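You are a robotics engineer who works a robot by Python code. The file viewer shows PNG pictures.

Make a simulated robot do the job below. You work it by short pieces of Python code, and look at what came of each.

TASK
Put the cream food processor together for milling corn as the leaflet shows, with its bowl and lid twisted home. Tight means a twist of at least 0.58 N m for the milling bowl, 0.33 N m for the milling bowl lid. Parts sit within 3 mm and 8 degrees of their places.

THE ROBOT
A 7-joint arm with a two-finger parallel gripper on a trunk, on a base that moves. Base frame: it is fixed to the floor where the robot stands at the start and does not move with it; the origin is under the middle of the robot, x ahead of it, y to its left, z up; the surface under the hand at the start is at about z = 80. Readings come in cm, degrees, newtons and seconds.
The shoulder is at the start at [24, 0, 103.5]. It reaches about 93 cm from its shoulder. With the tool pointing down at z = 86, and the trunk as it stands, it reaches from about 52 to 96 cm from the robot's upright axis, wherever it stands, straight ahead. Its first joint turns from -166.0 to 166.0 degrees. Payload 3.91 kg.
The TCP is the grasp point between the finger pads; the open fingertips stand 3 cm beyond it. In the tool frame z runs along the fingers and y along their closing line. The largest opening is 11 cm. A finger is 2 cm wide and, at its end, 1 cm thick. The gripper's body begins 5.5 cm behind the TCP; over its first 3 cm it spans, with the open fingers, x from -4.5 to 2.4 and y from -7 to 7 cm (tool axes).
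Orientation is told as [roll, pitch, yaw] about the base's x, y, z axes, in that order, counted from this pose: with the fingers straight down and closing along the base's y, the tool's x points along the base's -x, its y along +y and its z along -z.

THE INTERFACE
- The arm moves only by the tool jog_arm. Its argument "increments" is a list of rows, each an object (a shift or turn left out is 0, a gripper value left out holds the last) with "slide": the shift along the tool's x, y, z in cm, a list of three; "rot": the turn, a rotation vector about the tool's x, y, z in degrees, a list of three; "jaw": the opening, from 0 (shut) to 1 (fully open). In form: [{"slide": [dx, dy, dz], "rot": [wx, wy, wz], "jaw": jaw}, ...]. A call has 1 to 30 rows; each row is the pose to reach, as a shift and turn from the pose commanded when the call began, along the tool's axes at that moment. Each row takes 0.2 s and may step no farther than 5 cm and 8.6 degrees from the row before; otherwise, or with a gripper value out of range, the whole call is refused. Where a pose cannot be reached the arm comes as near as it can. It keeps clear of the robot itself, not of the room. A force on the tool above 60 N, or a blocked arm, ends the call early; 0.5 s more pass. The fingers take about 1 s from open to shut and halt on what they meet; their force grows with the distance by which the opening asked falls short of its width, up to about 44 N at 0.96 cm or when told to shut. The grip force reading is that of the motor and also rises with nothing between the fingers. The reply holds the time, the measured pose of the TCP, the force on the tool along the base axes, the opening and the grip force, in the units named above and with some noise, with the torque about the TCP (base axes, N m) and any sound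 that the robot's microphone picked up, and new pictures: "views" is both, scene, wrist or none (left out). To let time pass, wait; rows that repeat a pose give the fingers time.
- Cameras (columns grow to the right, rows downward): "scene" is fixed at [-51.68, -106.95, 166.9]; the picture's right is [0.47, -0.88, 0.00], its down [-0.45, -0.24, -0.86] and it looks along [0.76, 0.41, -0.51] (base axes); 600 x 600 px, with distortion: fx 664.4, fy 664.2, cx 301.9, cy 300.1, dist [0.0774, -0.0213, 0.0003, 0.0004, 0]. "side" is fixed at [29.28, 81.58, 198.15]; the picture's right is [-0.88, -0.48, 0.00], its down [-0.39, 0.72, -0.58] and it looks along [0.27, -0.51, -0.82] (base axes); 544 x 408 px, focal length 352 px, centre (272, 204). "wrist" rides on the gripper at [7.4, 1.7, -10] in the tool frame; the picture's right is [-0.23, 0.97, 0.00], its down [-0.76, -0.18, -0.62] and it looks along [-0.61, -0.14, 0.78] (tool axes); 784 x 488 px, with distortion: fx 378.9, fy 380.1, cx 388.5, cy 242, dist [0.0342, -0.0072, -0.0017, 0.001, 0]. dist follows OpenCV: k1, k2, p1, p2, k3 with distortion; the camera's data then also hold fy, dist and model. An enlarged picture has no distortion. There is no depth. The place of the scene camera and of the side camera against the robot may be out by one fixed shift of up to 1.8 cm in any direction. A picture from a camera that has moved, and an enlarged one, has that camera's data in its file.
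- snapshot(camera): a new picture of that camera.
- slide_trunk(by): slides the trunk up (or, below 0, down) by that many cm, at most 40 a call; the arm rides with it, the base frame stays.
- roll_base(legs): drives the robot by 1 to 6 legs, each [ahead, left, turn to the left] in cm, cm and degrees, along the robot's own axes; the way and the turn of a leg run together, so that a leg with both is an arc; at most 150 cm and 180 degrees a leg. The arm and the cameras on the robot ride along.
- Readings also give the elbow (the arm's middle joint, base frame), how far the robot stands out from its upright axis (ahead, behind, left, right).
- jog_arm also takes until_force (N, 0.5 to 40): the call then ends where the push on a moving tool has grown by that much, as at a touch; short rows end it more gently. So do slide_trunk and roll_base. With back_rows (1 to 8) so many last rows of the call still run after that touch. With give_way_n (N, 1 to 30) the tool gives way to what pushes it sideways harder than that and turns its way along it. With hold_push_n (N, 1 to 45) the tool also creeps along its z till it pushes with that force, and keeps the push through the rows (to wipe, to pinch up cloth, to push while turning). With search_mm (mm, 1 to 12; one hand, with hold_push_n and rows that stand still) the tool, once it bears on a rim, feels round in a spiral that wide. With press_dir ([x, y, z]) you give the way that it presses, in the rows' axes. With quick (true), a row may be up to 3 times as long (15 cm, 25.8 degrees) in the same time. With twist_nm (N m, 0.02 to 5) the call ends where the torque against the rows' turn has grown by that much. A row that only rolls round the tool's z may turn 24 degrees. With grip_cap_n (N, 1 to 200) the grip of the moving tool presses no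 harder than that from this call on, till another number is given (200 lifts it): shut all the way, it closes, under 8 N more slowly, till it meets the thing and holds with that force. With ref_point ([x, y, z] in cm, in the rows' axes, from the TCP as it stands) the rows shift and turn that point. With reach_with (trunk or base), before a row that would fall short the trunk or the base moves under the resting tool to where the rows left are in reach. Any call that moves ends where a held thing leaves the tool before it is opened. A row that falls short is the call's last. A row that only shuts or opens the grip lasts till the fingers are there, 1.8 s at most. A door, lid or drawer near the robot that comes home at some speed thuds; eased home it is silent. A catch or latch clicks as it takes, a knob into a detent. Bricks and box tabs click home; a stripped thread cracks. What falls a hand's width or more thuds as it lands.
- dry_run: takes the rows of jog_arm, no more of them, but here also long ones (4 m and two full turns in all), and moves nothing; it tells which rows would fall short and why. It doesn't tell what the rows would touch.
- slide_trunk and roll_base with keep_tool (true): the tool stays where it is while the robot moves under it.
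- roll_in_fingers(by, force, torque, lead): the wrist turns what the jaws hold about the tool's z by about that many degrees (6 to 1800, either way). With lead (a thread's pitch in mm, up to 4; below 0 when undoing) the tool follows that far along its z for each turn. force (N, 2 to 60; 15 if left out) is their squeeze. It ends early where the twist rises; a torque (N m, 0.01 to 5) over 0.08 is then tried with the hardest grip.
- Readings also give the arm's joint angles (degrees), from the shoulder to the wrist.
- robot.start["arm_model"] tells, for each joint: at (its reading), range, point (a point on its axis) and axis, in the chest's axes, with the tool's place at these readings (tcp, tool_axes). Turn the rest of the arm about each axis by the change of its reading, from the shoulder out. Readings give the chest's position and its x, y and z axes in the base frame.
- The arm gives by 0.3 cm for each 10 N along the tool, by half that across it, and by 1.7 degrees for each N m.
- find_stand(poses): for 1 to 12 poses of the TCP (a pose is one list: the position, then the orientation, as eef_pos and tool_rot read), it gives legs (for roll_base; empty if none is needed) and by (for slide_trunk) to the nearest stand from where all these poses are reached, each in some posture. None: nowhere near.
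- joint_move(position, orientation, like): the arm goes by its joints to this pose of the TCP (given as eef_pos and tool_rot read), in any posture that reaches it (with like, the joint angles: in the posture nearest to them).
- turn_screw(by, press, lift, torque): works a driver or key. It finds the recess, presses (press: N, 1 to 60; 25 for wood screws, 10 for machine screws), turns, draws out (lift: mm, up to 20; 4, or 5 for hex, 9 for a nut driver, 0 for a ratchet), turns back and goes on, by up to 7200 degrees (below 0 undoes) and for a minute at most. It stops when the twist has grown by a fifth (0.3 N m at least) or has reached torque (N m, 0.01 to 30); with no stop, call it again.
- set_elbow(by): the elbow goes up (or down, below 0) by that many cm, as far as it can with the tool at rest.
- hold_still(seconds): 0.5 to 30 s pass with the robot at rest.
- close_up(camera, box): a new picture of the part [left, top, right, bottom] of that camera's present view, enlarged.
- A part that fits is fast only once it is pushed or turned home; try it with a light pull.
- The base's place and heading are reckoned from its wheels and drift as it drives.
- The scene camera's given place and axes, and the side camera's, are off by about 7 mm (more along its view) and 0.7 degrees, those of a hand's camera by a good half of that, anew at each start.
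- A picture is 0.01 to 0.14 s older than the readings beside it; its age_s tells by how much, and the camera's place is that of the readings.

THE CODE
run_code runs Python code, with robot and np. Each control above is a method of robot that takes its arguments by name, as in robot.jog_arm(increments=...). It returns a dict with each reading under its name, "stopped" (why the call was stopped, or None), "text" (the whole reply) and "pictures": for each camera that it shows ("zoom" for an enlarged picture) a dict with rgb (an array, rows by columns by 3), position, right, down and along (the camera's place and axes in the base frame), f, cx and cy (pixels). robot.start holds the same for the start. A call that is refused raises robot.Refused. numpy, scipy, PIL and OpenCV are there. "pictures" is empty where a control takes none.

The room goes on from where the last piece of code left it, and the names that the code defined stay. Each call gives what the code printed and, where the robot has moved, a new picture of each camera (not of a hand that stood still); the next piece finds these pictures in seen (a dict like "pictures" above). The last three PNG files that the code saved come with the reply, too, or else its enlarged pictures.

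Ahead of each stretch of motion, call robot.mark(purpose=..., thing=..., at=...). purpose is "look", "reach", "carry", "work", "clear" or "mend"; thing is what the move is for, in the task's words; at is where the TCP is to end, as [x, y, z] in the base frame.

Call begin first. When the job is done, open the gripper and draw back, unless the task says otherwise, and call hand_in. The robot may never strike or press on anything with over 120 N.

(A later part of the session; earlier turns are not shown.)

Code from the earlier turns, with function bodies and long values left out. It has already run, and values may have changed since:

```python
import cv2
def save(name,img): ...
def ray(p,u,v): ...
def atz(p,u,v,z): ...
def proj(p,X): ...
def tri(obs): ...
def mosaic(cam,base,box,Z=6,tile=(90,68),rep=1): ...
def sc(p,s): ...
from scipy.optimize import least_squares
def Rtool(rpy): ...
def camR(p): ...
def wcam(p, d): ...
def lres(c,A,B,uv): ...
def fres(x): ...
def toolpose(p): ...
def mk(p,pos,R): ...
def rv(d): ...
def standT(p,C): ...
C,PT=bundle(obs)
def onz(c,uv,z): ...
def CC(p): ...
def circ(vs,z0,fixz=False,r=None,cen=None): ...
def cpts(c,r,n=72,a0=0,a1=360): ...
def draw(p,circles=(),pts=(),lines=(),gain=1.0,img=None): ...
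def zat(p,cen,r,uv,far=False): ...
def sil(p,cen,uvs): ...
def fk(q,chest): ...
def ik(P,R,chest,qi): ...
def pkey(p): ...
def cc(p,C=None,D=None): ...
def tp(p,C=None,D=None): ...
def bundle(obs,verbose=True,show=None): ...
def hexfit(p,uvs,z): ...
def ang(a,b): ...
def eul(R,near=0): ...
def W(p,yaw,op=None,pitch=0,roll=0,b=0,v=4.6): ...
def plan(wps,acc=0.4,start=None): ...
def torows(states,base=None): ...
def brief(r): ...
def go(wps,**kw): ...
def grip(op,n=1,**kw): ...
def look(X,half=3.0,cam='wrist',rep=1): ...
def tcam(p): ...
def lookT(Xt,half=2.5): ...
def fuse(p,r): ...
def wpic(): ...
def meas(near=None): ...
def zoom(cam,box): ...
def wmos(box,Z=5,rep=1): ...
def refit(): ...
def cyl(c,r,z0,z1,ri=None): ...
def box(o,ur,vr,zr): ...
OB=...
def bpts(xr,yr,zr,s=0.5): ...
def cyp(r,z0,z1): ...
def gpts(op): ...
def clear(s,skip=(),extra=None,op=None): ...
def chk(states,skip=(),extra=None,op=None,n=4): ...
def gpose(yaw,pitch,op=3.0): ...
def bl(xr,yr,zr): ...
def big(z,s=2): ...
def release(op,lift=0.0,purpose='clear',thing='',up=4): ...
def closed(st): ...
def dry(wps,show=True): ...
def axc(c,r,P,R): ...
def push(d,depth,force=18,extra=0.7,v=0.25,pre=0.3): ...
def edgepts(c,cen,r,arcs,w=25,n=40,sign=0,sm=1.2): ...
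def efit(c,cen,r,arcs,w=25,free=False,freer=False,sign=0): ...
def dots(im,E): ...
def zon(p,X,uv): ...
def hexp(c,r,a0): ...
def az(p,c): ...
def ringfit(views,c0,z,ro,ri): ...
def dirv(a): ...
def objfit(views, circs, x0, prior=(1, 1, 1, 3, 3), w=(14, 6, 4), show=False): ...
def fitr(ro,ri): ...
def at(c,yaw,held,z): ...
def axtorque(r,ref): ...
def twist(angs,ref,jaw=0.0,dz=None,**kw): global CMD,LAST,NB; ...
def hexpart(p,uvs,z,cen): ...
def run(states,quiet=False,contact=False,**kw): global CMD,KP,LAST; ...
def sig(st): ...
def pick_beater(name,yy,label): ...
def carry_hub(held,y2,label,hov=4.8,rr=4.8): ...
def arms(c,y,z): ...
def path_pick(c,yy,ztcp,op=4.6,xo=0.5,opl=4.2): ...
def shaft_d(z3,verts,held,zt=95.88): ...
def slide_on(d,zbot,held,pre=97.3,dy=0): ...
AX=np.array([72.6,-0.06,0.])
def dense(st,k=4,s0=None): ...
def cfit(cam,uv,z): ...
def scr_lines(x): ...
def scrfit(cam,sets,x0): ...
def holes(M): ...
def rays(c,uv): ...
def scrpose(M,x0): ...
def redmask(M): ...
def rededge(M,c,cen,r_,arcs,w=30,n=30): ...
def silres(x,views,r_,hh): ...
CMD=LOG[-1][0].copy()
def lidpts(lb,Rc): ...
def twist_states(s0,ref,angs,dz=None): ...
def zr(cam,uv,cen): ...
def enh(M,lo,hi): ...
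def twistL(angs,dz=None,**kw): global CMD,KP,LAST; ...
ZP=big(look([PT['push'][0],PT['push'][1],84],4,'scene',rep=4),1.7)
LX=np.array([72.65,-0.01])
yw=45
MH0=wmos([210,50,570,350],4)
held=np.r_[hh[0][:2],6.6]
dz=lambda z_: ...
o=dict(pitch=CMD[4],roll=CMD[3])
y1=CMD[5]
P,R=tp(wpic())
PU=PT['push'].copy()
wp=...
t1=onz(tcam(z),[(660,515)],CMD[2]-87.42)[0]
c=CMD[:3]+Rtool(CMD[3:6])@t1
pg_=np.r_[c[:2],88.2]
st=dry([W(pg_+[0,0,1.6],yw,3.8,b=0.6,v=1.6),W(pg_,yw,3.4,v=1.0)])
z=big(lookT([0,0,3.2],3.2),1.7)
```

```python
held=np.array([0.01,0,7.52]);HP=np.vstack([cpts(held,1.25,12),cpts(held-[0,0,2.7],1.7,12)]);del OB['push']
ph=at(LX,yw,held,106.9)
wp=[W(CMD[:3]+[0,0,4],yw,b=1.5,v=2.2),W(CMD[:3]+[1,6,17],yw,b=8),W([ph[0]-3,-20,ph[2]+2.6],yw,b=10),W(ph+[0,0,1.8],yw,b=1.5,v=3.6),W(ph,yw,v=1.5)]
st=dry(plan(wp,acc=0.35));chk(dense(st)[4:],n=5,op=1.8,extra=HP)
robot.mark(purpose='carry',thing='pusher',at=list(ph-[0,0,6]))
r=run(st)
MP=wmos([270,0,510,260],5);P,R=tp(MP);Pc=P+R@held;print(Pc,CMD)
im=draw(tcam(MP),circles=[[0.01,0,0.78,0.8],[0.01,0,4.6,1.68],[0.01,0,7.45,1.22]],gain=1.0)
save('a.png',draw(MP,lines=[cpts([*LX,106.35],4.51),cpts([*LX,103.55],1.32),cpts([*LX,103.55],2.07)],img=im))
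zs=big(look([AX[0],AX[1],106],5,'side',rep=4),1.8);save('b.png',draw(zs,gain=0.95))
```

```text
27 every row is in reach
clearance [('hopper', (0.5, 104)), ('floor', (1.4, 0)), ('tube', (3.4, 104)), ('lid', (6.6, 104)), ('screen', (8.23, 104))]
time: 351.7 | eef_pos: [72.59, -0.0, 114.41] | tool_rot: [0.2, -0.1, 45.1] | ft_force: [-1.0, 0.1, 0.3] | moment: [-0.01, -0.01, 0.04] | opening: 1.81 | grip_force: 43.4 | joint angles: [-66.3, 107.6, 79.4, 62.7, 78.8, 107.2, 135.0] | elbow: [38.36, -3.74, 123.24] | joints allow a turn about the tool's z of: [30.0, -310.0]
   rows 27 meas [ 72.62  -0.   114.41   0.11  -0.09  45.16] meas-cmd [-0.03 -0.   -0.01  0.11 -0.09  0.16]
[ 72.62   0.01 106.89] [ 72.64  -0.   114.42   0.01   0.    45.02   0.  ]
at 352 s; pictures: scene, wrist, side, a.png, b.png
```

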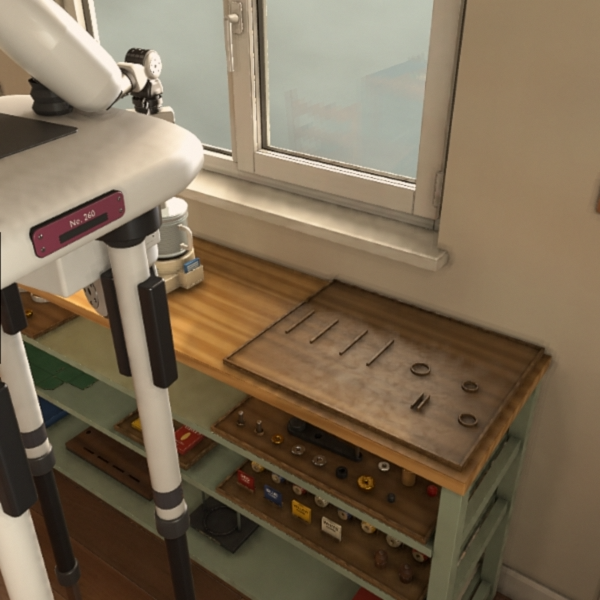

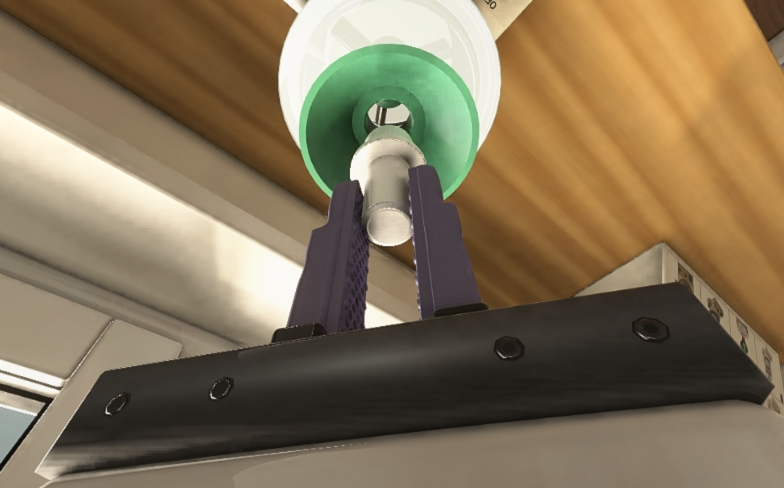

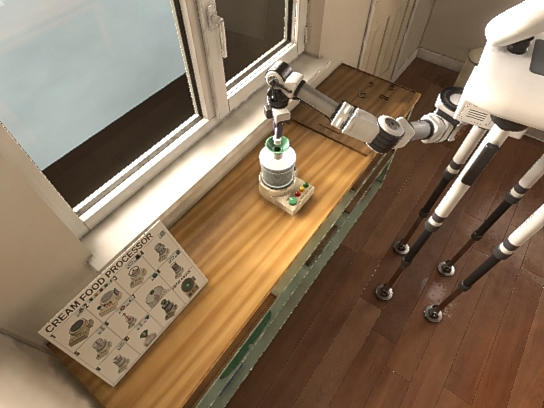

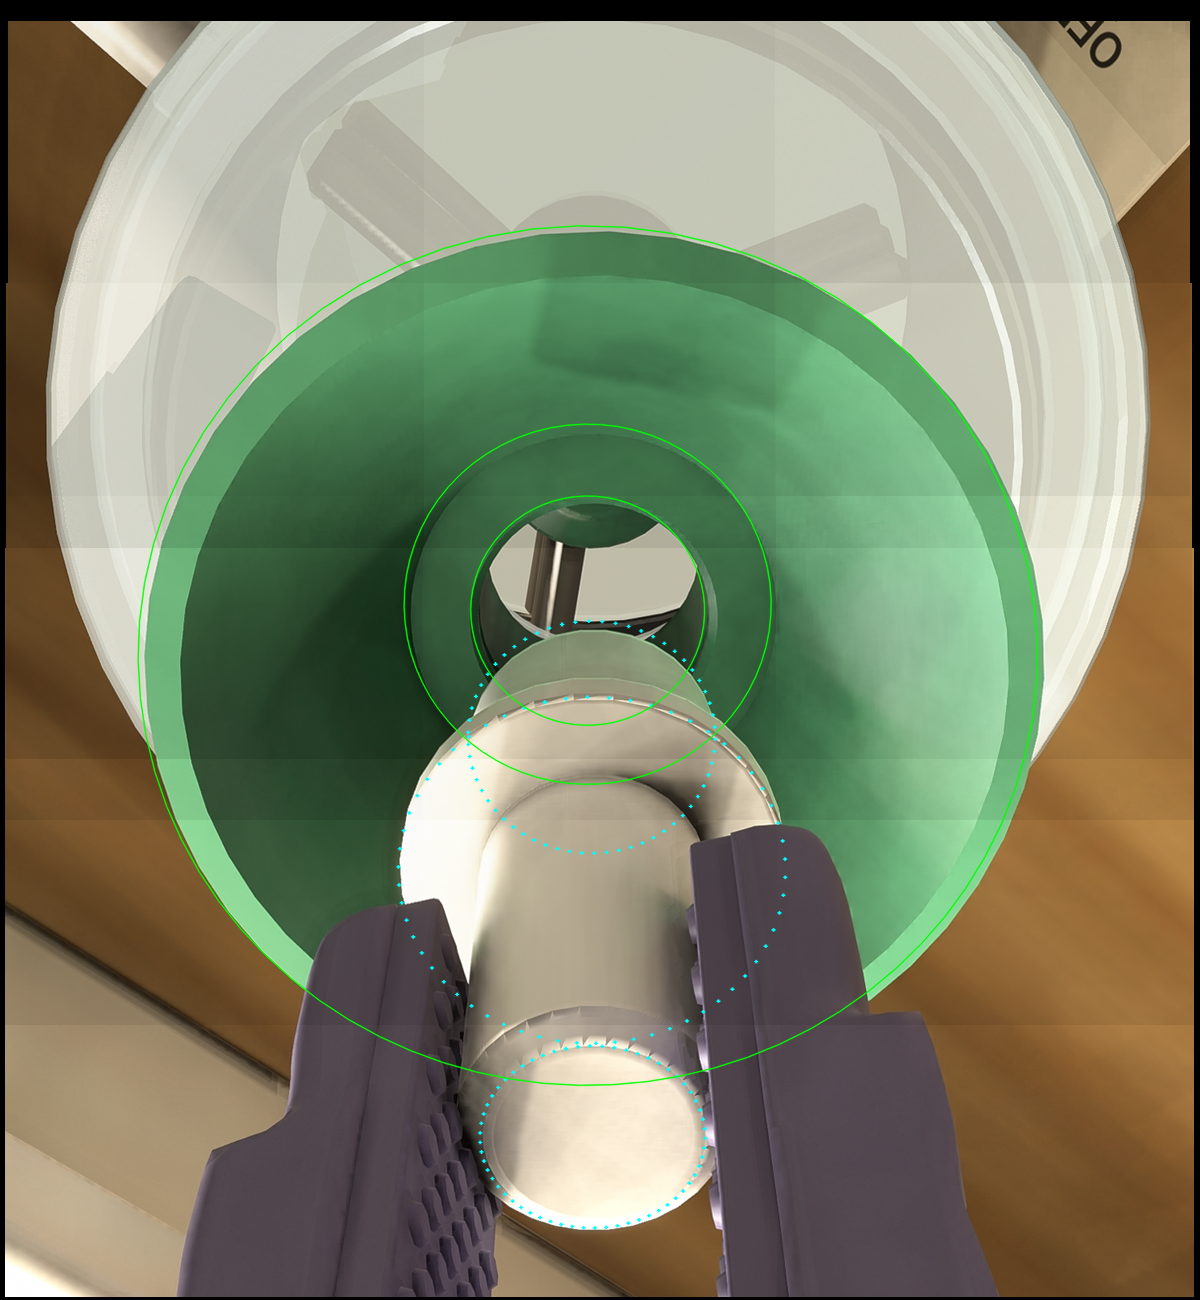

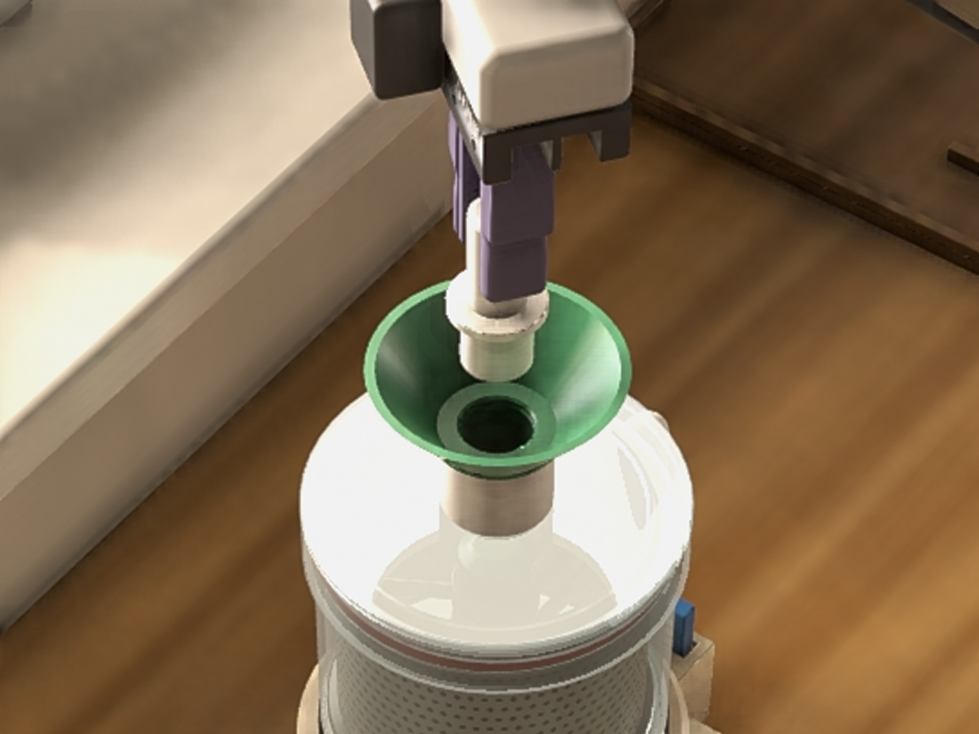

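```python
CP=cc(MP)
hr=cfit(CP,[(146,660),(165,530),(235,400),(350,295),(470,247),(605,231),(740,255),(870,320),(975,430),(1030,560),(1043,680),(1015,810),(950,925),(875,997),(300,980),(200,870),(158,770)],106.35);print(hr)
hf=cfit(CP,[(411,610),(430,525),(500,455),(595,433),(690,458),(757,530),(776,610),(765,675),(425,680)],103.6);print(hf)
d=0.5*(hr[0][:2]+hf[0][:2])-Pc[:2];print(d);assert np.linalg.norm(d)<0.25
p=CMD[:3]+[d[0],d[1],0];dz=lambda z_: p+[0,0,z_-Pc[2]];o=dict(pitch=CMD[4],roll=CMD[3]);y1=CMD[5]
st=dry([W(dz(104.1),y1,v=0.6,**o),W(dz(103.2),y1,v=0.3,**o),W(dz(101.6),y1,v=0.45,**o),W(dz(100.35),y1,v=0.25,**o)])
robot.mark(purpose='carry',thing='pusher',at=list(dz(101.05)))
r=run(st,until_force=14,contact=True)
P,R=tp(wpic());print('plug bottom',P+R@held)
zs=big(look([AX[0],AX[1],104],5,'side',rep=4),1.8);save('b.png',draw(zs,gain=0.95))
z=big(lookT([0,0,4],3.2),1.7)
save('a.png',draw(tcam(z),circles=[[0,0,0.78,0.8],[0,0,4.6,1.68],[0,0,4.95,2.07]],gain=1.0))
```

```text
(array([72.65,  0.07,  4.52]), 0.019)
(array([72.66,  0.08,  2.07]), 0.012)
[0.04 0.07]
17 every row is in reach
time: 355.7 | eef_pos: [72.72, -0.01, 108.83] | tool_rot: [0.1, -0.1, 45.1] | ft_force: [-0.2, -0.6, 3.1] | moment: [-0.03, 0.0, -0.01] | opening: 1.81 | grip_force: 44.2 | joint angles: [-68.3, 103.3, 81.4, 68.1, 80.7, 102.7, 132.9] | elbow: [37.62, -1.96, 121.07] | joints allow a turn about the tool's z of: [40.0, -310.0] | stopped in row 17: the force on the tool changed by as much as was asked; the commanded pose now lies on the row's line, as far along as the tool got
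   rows 17 meas [ 72.74   0.   108.86  -0.03  -0.08  45.08] meas-cmd [ 0.05 -0.07  0.98 -0.04 -0.08  0.06]
plug bottom [ 72.74  -0.   101.34]
at 356 s; pictures: scene, wrist, side, b.png, a.png
```

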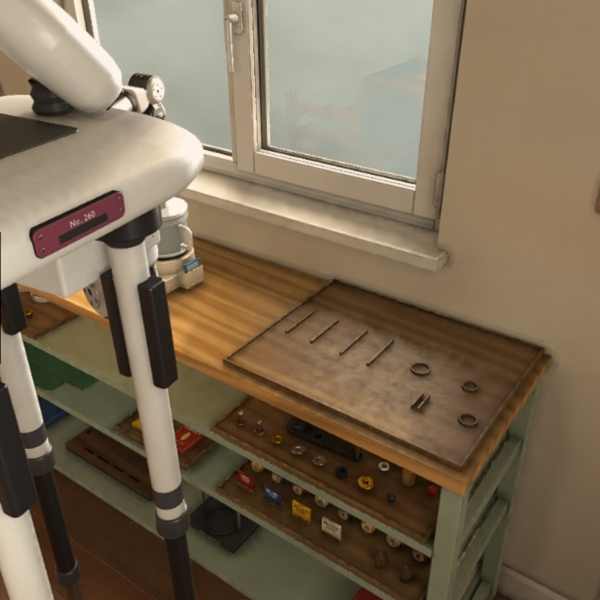

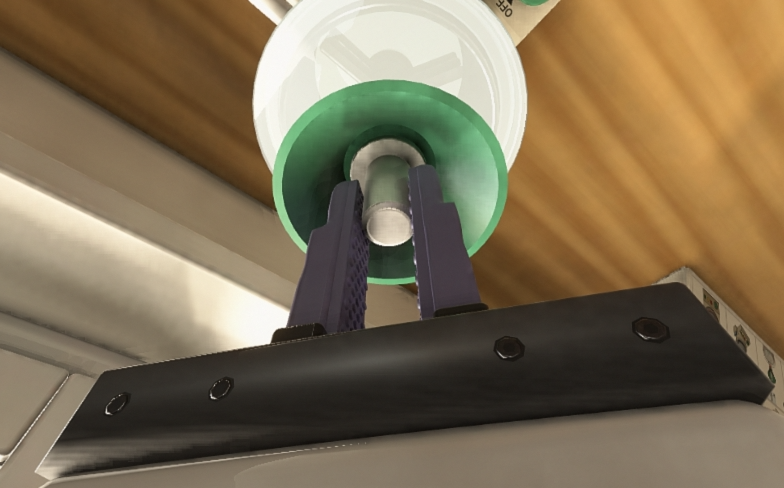

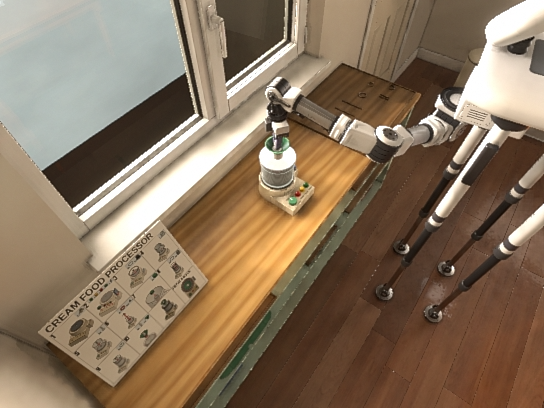

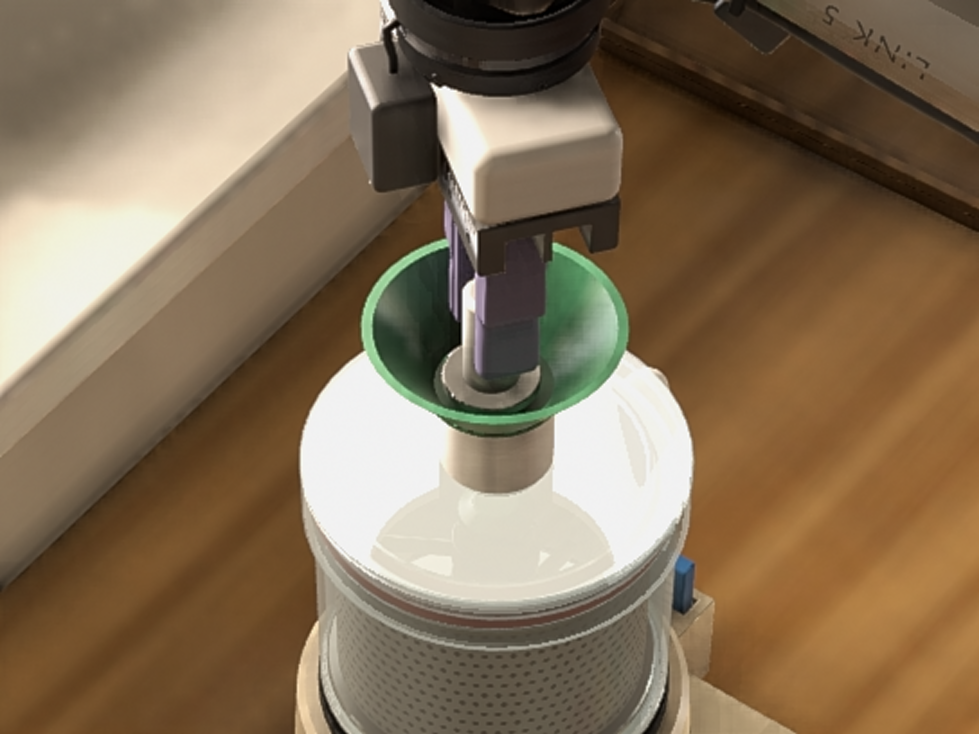

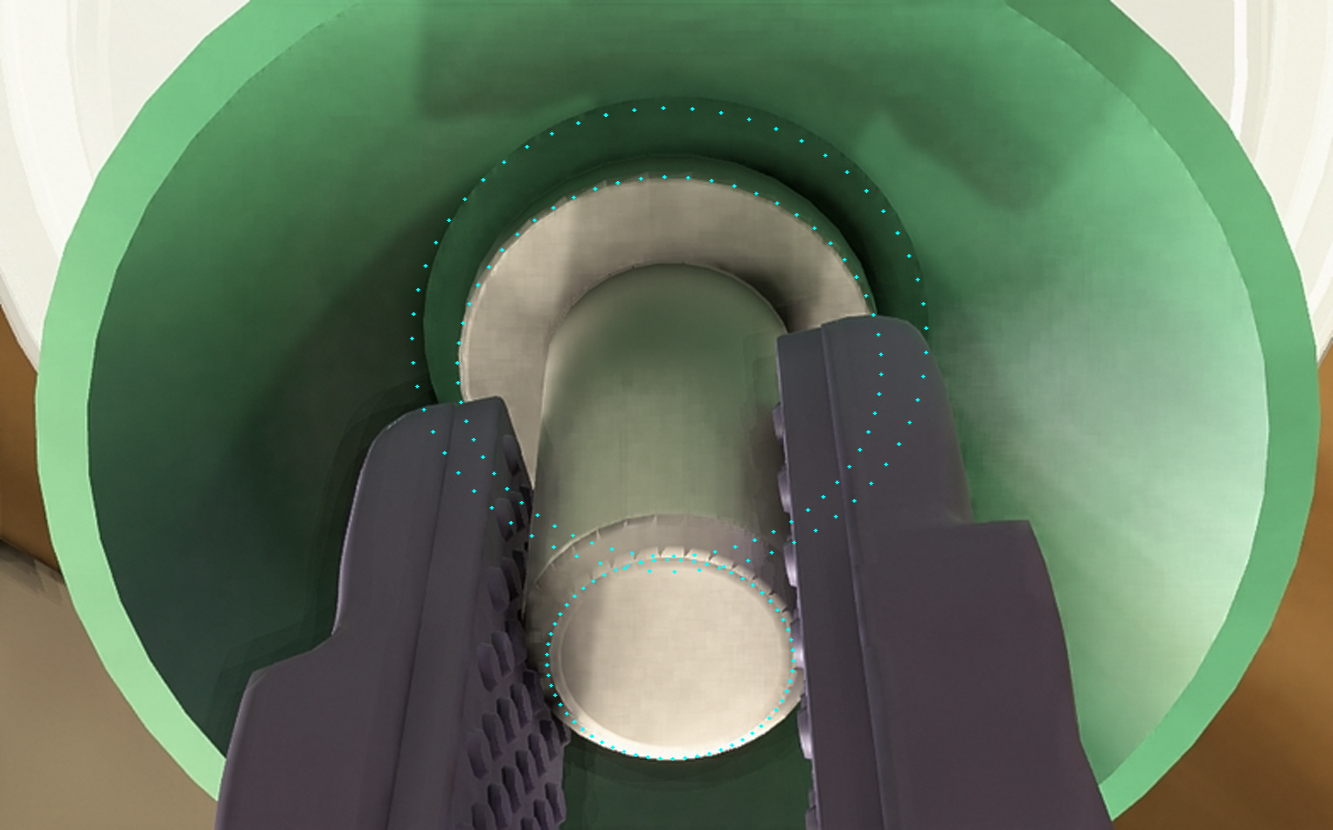

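```python
def zr2(cam,uv,cen,z0,r0):
    s=least_squares(lambda x:np.linalg.norm(onz(cam,uv,x[0])[:,:2]-cen,axis=1)-x[1],[z0,r0]);return np.round(s.x,2),round(float(s.fun.std()),3)
# hopper floor below its rim (tool frame, rim at 1.48)
print('hopper floor',zr2(tcam(MH0),[(517,505),(545,420),(620,358),(712,335),(810,358),(880,425),(906,505),(880,600),(810,660),(712,681),(615,658),(545,598)],np.array([0.06,-0.02]),4.4,2.07))
im=draw(ZP,circles=[[61.48,-86.2,83.68,1.68],[61.48,-86.2,83.25,1.68],[61.48,-86.2,87.42,0.8]],gain=1.2)
save('a.png',cv2.resize(im[320:720,380:660],None,fx=3,fy=3,interpolation=cv2.INTER_CUBIC))
Tz=tcam(z)
print('floor now',cfit(Tz,[(424,320),(440,240),(500,165),(590,110),(680,96),(780,116),(865,175),(915,255),(928,320)],5.0),cfit(Tz,[(424,320),(440,240),(500,165),(590,110),(680,96),(780,116),(865,175),(915,255),(928,320)],5.2))
print('rim now',cfit(Tz,[(36,410),(60,270),(140,110),(245,3),(1112,3),(1230,130),(1300,280),(1320,420),(1290,590),(1210,725),(1115,818),(60,580),(130,715),(215,800)],2.5))
```

```text
hopper floor (array([4.12, 2.06]), 0.02)
floor now (array([0.09, 0.08, 2.02]), 0.009) (array([-0.01,  0.06,  2.05]), 0.009)
rim now (array([-0.01,  0.05,  4.51]), 0.016)
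at 356 s; pictures: a.png
```

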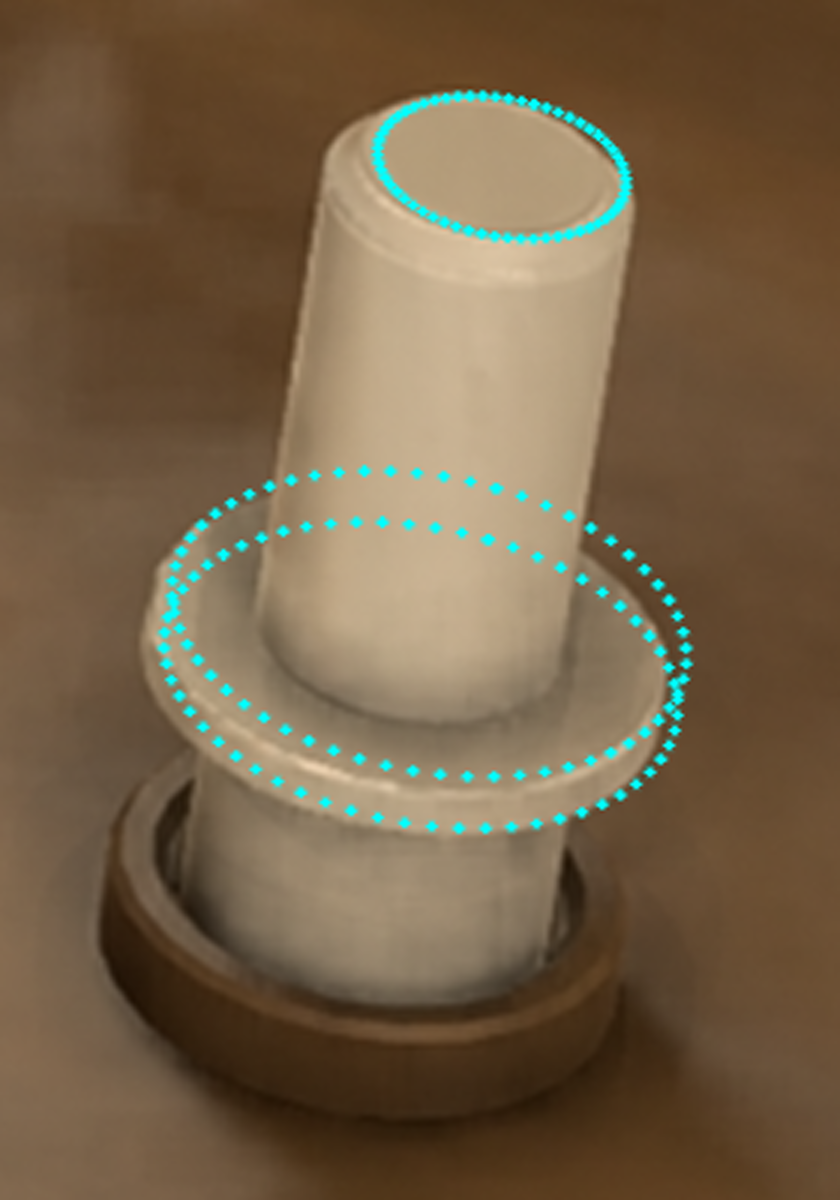

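```python
OB['pusher']=cyl(LX,1.0,103.7,108.1)
r=release(3.6,0.12,thing='pusher',up=8);print(brief(r))
pe=np.array([60.5,-12.5,117.0])
wp=[W([CMD[0],CMD[1],115.5],yw,3.8,b=3.0,v=3),W(pe,yw,7.0,v=3.5)]
st=dry(wp);chk(dense(st),n=4)
robot.mark(purpose='clear',thing='food processor',at=list(pe))
r=run(st)
MF=wmos([250,20,540,400],3);save('a.png',draw(MF,gain=1.0))
zs=big(look([AX[0]-3,AX[1]-1,94],15,'side',rep=4),2.2);save('b.png',draw(zs,gain=1.0))
zs=big(look([AX[0],AX[1]-3,92],13,'scene',rep=3),1.7);save('c.png',draw(zs,gain=1.1))
```

```text
time: 356.6 | eef_pos: [72.74, 0.09, 108.94] | tool_rot: [0.1, -0.1, 45.1] | ft_force: [0.6, -0.2, 0.4] | moment: [-0.01, -0.03, 0.0] | opening: 3.62 | grip_force: 0.1 | joint angles: [-68.5, 103.3, 81.3, 68.1, 80.7, 102.7, 133.0] | elbow: [37.53, -2.16, 120.8] | joints allow a turn about the tool's z of: [40.0, -310.0]
9 every row is in reach
clearance [('hopper', (-0.54, 0)), ('pusher', (0.75, 0)), ('tube', (2.36, 0)), ('lid', (5.56, 0))]
time: 359.3 | eef_pos: [60.49, -12.48, 117.07] | tool_rot: [0.1, 0.0, 45.2] | ft_force: [-0.8, 0.1, 0.3] | moment: [-0.02, 0.01, -0.02] | opening: 7.23 | grip_force: 0.1 | joint angles: [-83.4, 109.5, 66.8, 101.3, 65.2, 107.5, 108.9] | elbow: [28.77, -0.83, 125.53] | joints allow a turn about the tool's z of: [60.0, -20.0]
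   rows 9 meas [ 60.5  -12.46 117.08   0.12   0.02  45.27] meas-cmd [-0.    0.04  0.08  0.12  0.02  0.27]
at 359 s; pictures: scene, wrist, side, a.png, b.png, c.png
```

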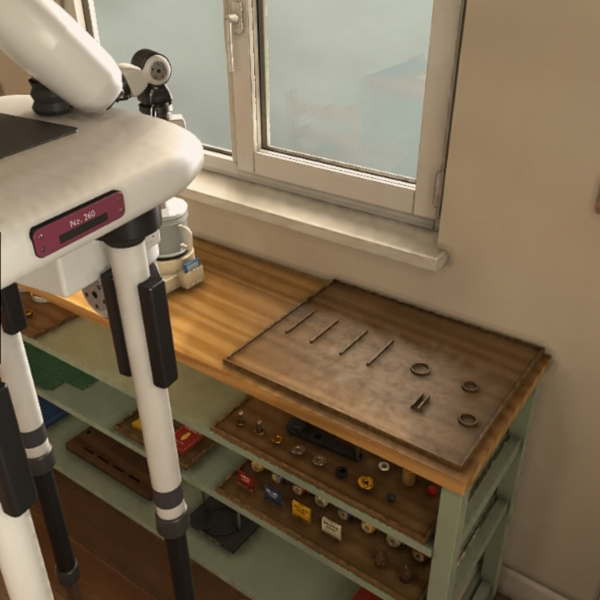

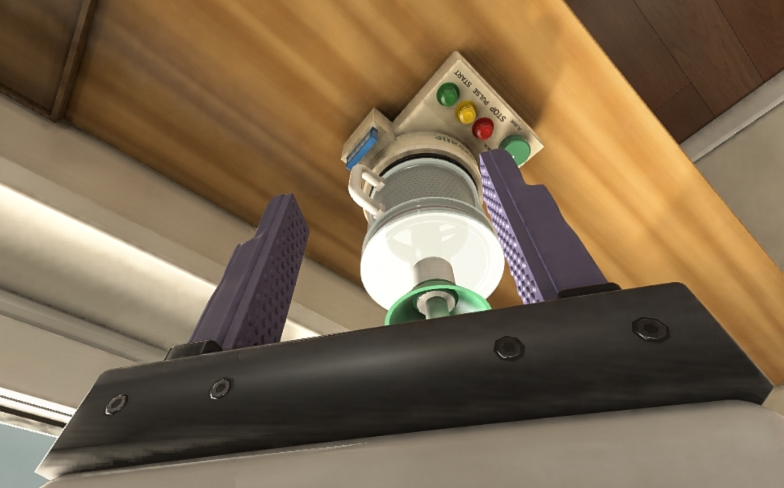

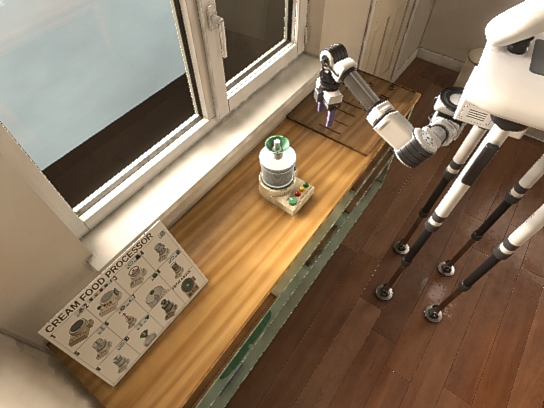

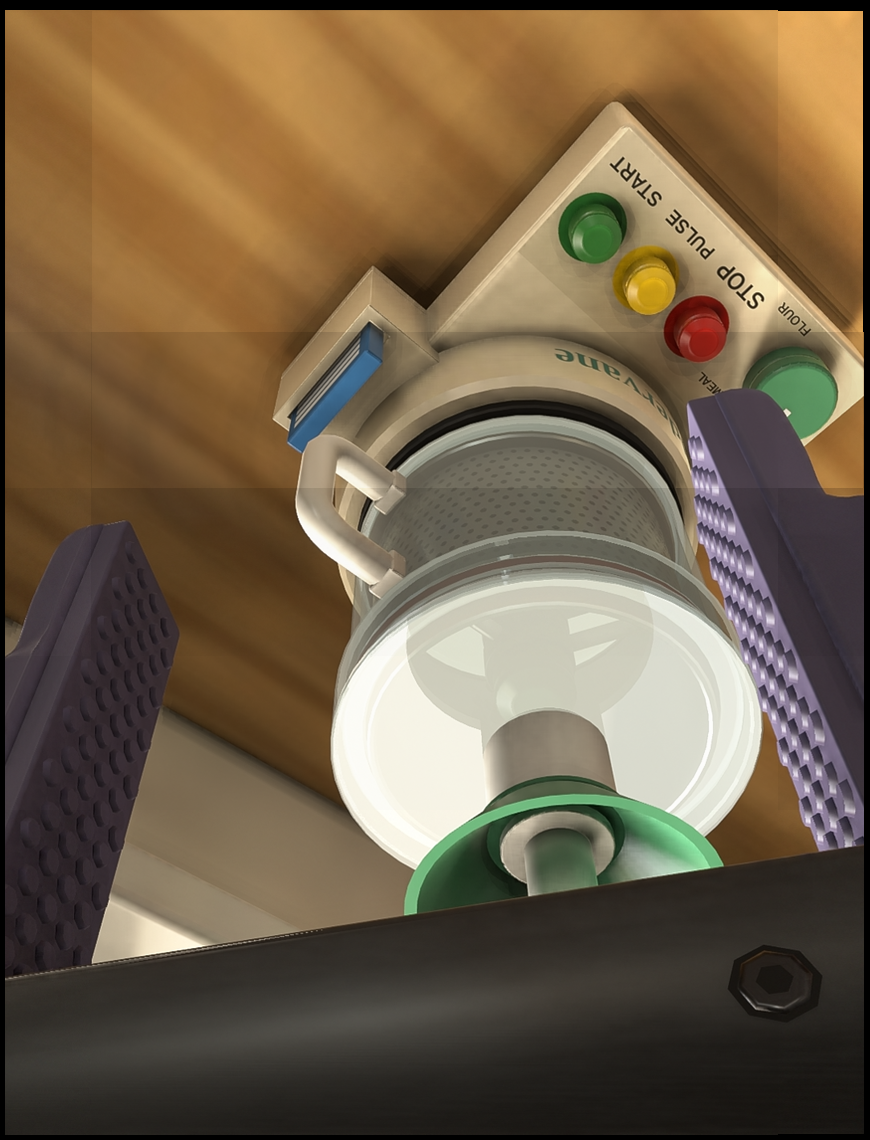

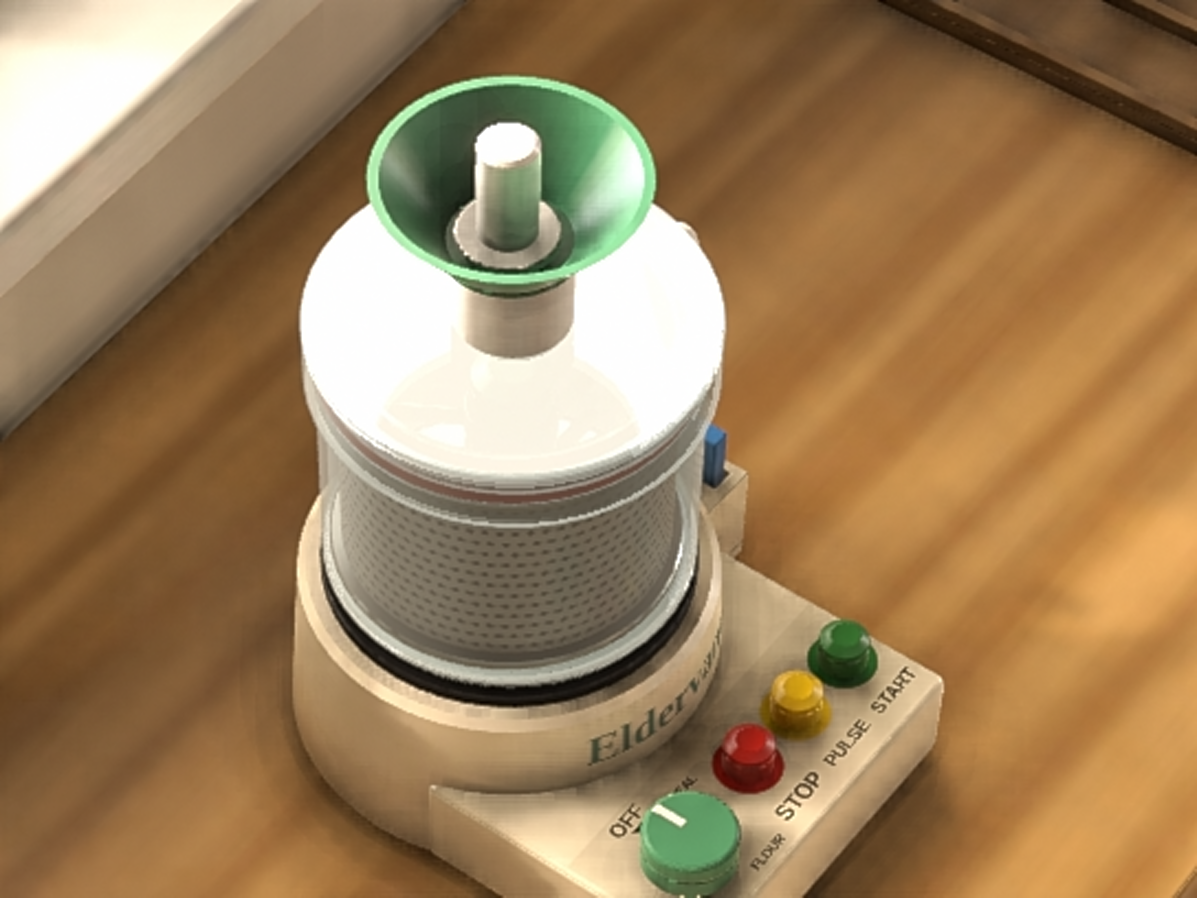

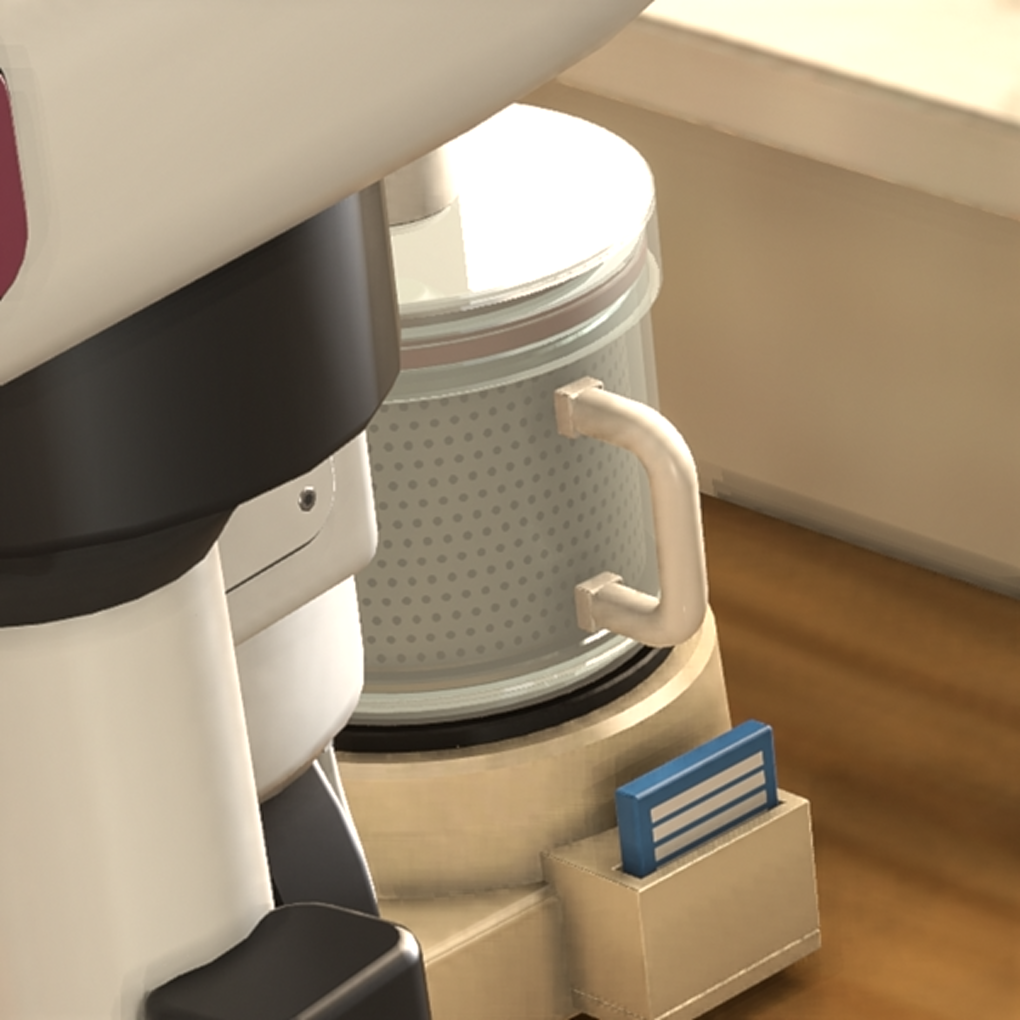

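```python
za=zoom('side',[140,250,212,318]);save('a.png',np.clip(big(za,2.4)['rgb']*1.25,0,255).astype(np.uint8))
print(za['rgb'].shape)
zs=big(look([AX[0],AX[1],102],6,'side',rep=4),2.0)
save('b.png',draw(zs,circles=[[*LX,100.26,6.88],[*LX,106.35,4.51],[*LX,108.02,0.8]],gain=0.9))
```

```text
(408, 544, 3)
at 359 s; pictures: a.png, b.png
```

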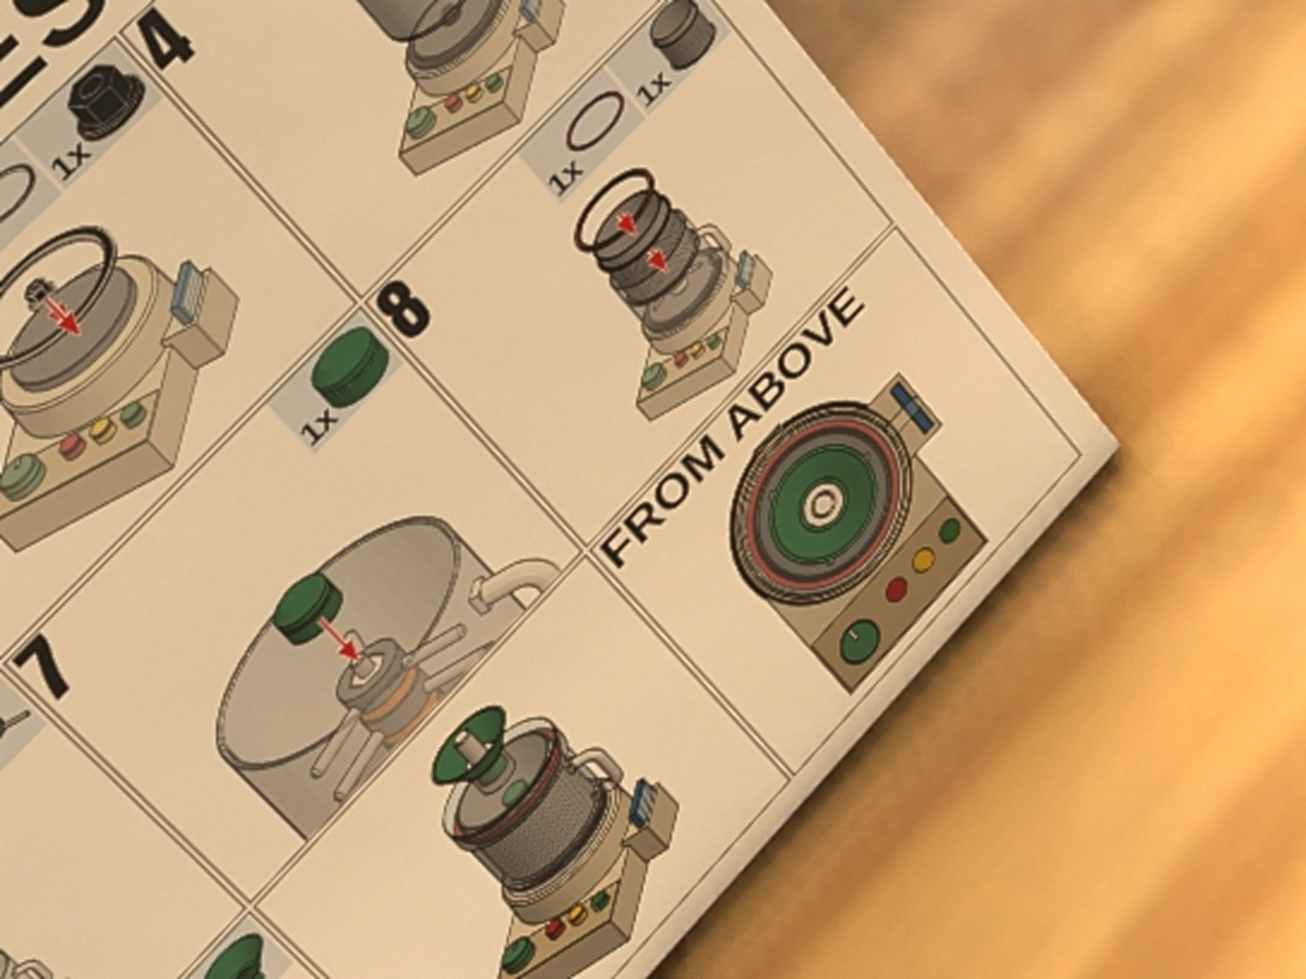

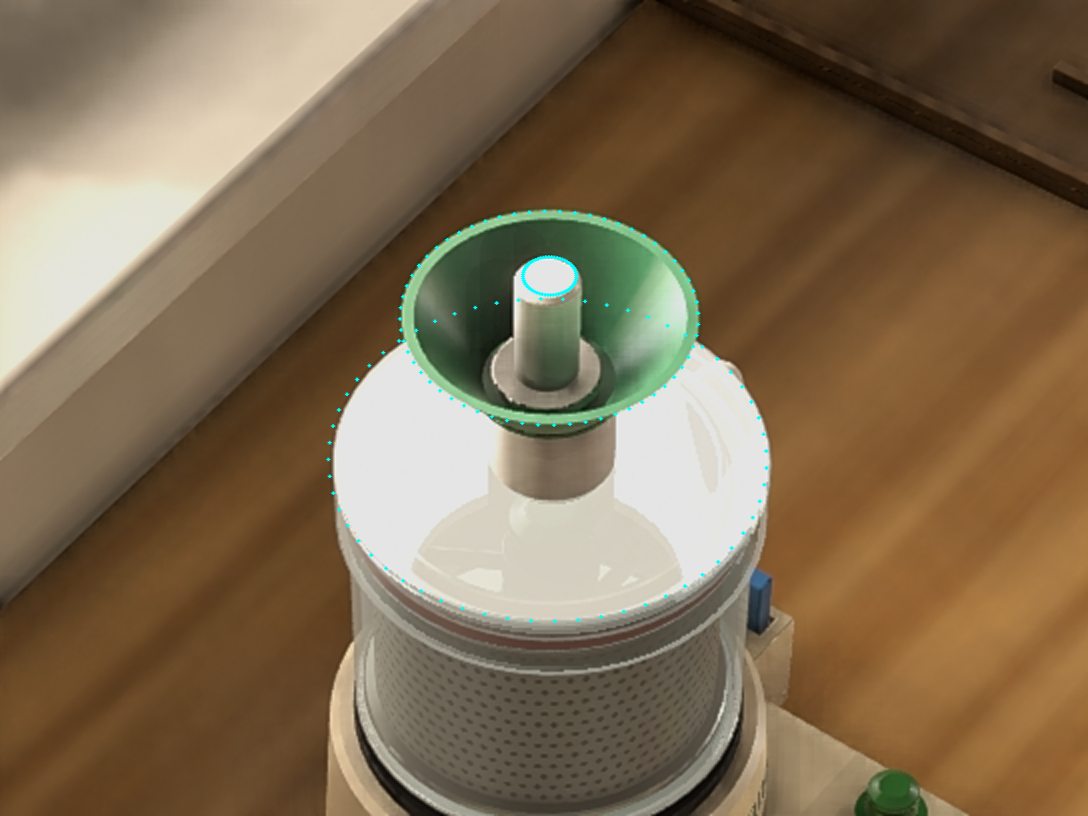

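Request:
hand_in()

```text
Handed in.
```

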